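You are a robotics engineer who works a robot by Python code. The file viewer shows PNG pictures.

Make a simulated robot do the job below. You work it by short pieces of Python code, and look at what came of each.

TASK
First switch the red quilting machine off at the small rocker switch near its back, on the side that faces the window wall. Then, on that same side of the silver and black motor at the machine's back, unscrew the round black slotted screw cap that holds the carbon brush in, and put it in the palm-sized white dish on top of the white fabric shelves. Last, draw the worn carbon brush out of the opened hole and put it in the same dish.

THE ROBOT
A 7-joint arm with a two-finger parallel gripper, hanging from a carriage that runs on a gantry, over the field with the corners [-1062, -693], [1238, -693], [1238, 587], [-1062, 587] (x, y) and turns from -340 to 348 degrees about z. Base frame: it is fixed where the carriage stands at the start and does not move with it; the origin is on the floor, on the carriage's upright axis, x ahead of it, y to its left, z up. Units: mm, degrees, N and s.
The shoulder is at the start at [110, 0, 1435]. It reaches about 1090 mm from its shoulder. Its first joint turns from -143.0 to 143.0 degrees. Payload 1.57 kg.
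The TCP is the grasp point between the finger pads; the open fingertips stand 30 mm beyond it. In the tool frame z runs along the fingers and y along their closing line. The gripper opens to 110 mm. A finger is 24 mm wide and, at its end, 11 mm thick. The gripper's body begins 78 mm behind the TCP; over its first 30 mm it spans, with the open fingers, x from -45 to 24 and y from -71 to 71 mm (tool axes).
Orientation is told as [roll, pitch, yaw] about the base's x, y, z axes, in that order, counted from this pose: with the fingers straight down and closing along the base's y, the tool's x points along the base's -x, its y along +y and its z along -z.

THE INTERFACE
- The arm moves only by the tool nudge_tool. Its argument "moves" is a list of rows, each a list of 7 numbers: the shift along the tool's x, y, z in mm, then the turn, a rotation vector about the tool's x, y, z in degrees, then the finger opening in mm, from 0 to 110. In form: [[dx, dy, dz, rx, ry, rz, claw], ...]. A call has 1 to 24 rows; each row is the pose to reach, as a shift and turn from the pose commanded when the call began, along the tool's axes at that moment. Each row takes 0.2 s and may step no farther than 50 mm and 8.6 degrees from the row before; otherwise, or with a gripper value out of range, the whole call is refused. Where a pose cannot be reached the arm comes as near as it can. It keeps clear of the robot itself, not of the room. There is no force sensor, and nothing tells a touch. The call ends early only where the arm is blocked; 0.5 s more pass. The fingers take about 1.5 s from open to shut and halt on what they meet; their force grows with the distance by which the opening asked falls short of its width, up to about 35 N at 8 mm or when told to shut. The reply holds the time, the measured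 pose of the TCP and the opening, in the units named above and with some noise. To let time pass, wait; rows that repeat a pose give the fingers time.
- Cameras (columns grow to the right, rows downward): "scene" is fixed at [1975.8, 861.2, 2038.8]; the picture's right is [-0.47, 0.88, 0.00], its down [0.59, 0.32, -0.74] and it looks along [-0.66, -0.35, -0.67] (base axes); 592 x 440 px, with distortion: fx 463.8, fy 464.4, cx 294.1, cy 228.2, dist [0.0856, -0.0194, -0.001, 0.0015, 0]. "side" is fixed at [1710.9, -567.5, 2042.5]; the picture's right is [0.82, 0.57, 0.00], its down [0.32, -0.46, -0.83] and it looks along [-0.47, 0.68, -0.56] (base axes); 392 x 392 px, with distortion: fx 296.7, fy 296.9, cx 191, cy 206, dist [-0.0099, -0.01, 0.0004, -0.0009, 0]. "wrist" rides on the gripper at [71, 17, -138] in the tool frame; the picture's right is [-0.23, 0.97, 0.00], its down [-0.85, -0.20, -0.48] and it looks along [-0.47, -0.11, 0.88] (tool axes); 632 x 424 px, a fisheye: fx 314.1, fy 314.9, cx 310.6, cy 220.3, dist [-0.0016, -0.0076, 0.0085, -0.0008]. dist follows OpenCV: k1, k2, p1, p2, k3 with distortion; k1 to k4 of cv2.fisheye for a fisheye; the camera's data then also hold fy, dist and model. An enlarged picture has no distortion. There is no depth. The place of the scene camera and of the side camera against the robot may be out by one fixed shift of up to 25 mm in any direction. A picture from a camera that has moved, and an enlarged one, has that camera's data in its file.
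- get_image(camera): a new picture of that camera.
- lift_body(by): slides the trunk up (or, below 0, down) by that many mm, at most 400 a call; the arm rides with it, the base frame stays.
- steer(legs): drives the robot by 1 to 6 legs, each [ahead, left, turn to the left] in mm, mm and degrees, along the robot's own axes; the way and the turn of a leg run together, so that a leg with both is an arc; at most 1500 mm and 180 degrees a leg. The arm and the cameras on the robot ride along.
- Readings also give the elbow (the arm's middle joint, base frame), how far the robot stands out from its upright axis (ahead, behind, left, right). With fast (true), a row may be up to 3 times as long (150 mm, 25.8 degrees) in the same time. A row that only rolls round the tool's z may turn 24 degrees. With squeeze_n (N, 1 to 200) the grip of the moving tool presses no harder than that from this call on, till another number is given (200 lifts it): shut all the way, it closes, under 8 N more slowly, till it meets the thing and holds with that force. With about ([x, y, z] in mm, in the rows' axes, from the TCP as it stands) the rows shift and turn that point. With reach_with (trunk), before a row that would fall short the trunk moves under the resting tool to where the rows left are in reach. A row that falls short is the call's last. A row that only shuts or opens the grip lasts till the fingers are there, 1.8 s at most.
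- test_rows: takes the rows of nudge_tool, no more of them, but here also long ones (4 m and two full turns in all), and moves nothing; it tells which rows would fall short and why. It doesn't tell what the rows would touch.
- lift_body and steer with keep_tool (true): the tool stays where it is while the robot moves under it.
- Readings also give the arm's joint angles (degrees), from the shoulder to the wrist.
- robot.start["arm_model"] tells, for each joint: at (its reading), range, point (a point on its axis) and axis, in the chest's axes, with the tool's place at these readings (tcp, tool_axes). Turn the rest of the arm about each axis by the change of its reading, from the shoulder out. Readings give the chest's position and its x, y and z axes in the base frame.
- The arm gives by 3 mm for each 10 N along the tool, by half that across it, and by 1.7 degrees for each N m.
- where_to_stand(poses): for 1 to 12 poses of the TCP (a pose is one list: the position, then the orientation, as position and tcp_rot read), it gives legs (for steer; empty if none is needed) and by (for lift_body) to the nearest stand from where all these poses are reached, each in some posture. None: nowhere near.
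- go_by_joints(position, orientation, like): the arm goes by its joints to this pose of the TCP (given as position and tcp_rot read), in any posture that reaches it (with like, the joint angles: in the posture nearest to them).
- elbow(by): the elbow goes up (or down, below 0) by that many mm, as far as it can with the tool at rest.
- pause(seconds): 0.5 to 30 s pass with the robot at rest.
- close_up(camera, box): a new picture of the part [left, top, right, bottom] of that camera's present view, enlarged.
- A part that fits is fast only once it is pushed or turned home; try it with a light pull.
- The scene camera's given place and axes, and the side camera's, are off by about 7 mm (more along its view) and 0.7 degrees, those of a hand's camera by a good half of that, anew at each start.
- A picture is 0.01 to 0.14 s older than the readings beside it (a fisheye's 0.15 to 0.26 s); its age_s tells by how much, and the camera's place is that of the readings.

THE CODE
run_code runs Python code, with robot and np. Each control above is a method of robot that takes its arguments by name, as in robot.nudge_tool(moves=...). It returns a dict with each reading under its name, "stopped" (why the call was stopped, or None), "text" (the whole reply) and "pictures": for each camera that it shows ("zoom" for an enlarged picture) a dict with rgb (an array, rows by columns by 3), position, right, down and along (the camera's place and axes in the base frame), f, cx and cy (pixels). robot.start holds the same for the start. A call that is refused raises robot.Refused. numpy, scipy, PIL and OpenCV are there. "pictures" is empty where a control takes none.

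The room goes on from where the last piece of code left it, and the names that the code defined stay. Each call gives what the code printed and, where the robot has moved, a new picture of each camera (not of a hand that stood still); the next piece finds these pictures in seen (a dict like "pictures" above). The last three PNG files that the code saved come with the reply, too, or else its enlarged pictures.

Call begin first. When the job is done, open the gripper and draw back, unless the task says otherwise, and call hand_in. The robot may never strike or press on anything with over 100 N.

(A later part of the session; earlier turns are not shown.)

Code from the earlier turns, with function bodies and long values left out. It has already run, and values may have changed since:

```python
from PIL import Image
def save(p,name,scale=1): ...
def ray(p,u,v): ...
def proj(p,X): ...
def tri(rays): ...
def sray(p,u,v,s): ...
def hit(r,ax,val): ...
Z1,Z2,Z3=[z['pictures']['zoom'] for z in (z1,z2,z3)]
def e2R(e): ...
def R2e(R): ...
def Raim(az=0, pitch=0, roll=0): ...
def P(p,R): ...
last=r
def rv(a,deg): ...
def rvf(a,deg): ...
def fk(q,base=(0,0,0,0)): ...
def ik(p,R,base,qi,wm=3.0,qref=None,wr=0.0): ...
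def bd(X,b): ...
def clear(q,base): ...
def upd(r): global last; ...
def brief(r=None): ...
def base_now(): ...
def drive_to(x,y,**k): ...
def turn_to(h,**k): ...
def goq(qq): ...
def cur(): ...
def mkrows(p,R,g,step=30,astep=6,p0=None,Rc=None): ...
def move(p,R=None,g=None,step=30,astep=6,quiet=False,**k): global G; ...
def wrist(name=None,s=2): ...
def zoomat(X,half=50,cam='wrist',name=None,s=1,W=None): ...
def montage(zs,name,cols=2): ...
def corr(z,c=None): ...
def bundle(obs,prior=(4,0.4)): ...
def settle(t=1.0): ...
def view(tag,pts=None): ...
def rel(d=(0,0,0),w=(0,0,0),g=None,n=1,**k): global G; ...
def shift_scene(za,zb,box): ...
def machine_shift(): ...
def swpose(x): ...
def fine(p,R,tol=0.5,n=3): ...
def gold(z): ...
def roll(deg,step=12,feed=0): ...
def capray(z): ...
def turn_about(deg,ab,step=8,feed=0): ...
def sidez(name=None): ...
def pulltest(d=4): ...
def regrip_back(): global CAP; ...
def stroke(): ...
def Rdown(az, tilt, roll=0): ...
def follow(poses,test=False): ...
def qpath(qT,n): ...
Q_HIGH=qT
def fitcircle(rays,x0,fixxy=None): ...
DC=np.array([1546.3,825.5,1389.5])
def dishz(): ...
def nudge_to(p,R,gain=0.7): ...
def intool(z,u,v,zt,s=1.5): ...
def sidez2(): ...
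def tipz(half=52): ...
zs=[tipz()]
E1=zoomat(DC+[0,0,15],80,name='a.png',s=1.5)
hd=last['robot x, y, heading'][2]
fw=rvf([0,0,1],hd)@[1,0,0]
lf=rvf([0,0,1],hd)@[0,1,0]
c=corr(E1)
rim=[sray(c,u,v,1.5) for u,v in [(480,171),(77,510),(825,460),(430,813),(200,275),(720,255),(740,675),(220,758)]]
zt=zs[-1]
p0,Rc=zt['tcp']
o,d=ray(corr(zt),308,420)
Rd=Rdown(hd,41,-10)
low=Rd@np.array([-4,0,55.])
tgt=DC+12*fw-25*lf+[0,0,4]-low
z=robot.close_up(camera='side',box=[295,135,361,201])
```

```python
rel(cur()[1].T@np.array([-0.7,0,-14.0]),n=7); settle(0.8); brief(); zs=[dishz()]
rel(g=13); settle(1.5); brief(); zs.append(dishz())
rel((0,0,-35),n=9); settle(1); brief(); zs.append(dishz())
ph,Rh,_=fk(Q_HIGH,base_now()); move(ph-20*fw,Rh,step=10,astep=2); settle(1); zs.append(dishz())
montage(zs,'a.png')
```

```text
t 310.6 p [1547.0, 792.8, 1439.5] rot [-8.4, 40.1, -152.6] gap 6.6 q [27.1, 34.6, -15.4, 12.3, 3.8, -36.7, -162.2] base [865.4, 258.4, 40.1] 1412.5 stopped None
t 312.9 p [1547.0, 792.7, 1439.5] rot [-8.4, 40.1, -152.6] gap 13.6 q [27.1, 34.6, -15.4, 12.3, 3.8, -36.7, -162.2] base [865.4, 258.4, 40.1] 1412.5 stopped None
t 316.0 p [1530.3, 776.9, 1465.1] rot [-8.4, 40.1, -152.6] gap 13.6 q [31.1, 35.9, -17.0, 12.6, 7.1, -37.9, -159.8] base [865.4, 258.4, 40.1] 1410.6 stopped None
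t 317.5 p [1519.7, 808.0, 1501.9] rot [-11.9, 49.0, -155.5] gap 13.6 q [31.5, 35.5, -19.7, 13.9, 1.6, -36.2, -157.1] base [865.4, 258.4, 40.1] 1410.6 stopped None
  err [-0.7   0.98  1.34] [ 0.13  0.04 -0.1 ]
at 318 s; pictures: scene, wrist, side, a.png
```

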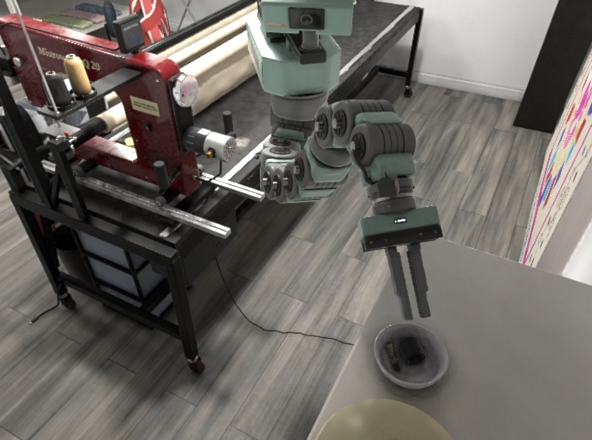

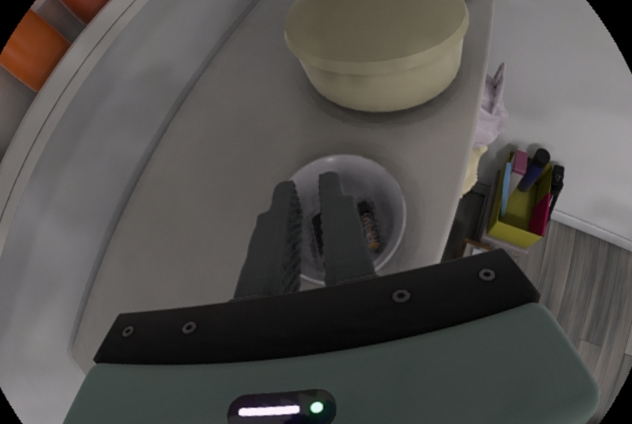

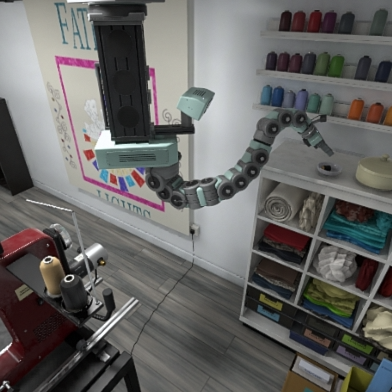

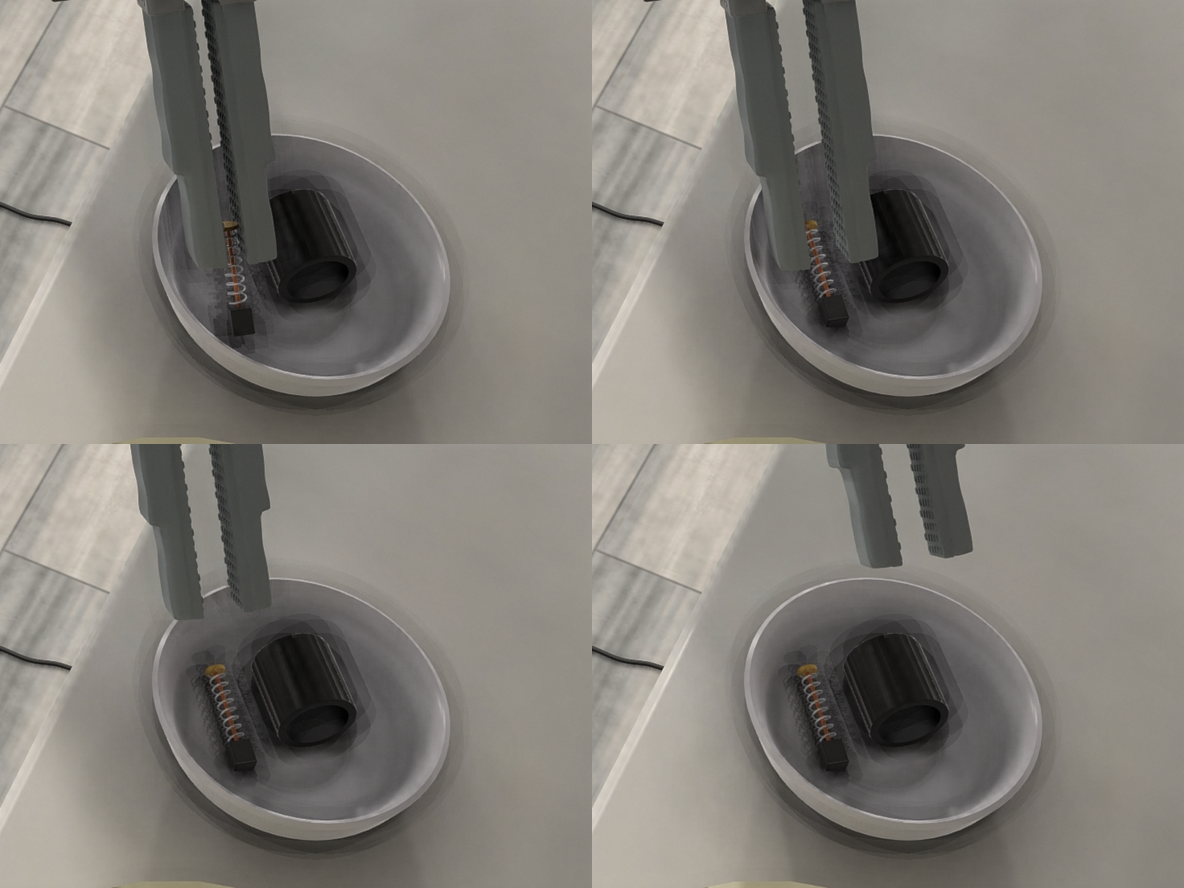

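```python
drive_to(600,270); rel(g=110,squeeze_n=200); turn_to(10); settle(2); brief()
d,mx,zz=machine_shift(); print(d,mx)
zm=robot.close_up(camera='scene',box=[180,115,250,185])['pictures']['zoom']
montage([Z1,zz,zm,dishz()],'a.png')
A=np.asarray(robot.start['pictures']['scene']['rgb']);B=np.asarray(robot.get_image(camera='scene')['pictures']['scene']['rgb'])
Image.fromarray(np.hstack([A,B]).astype(np.uint8)).save('b.png')
```

```text
t 326.9 p [1440.8, 421.1, 1500.9] rot [-12.0, 49.0, 174.3] gap 110.1 q [31.5, 35.4, -19.7, 13.8, 1.7, -36.1, -157.2] base [597.5, 272.0, 9.7] 1410.2 stopped None
[-0.32  1.25  0.  ] 0.996012806892395
at 327 s; pictures: scene, wrist, side, a.png, b.png
```

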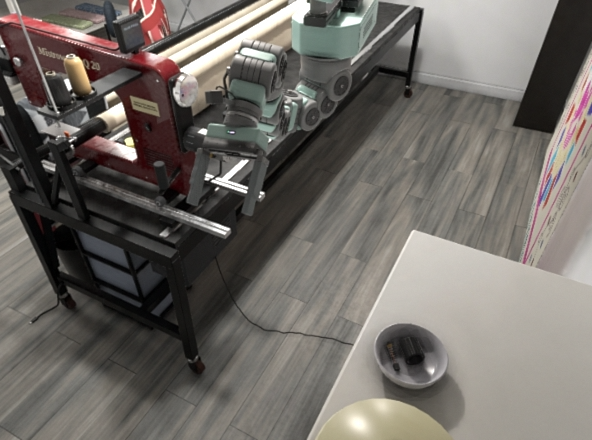

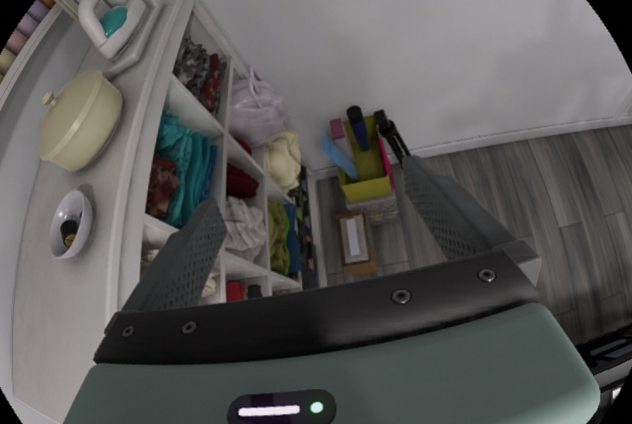

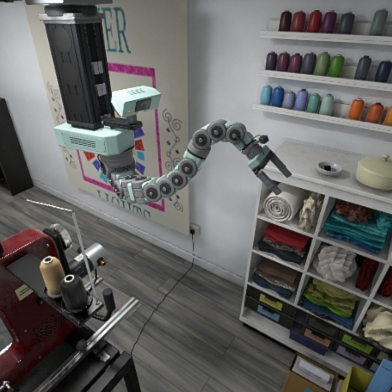

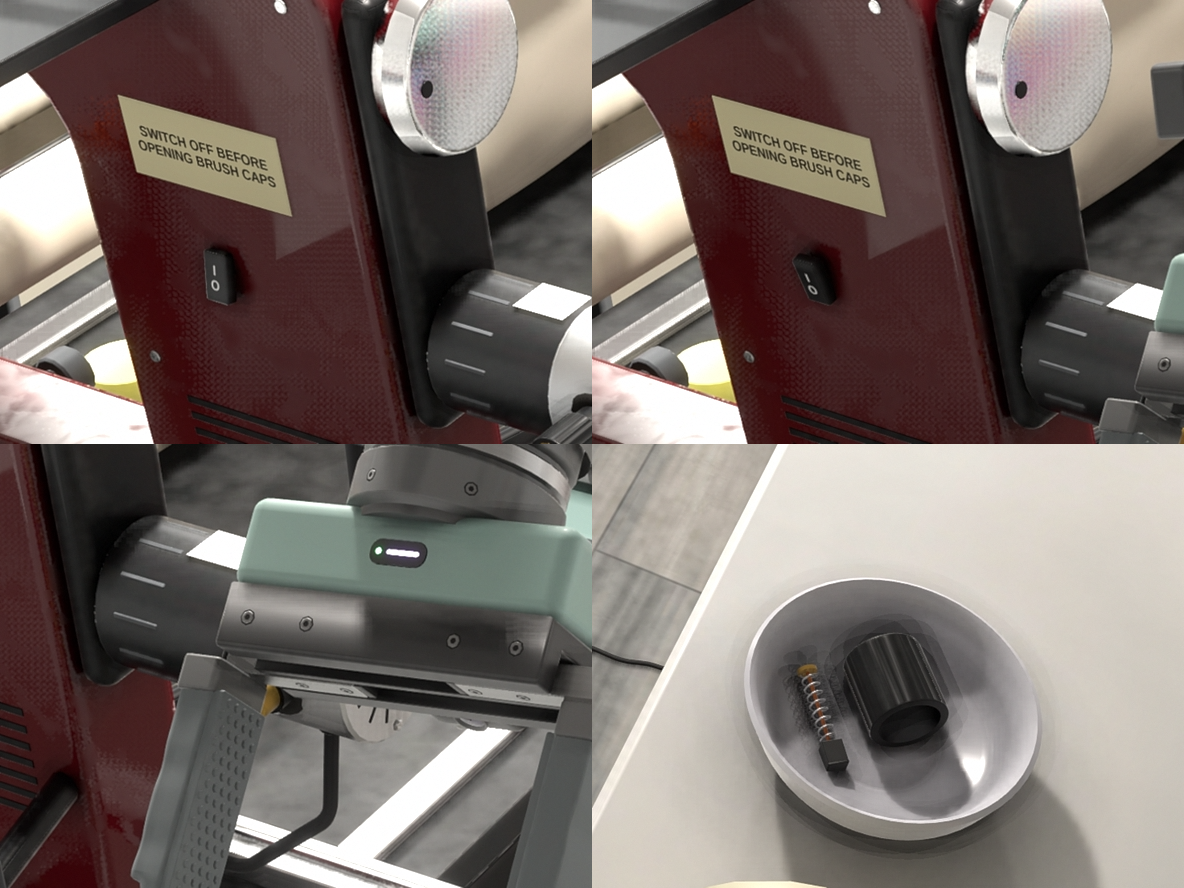

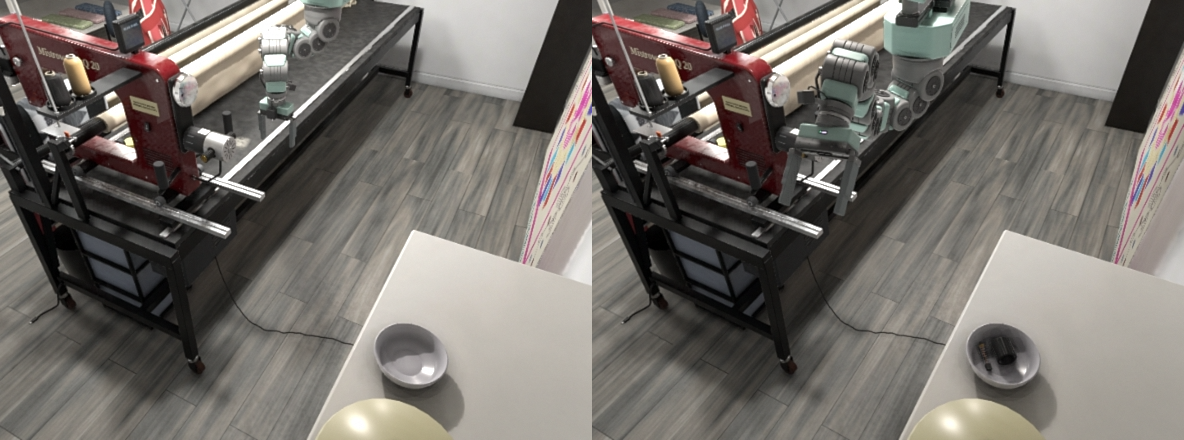

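Request:
hand_in()

```text
Handed in.
```

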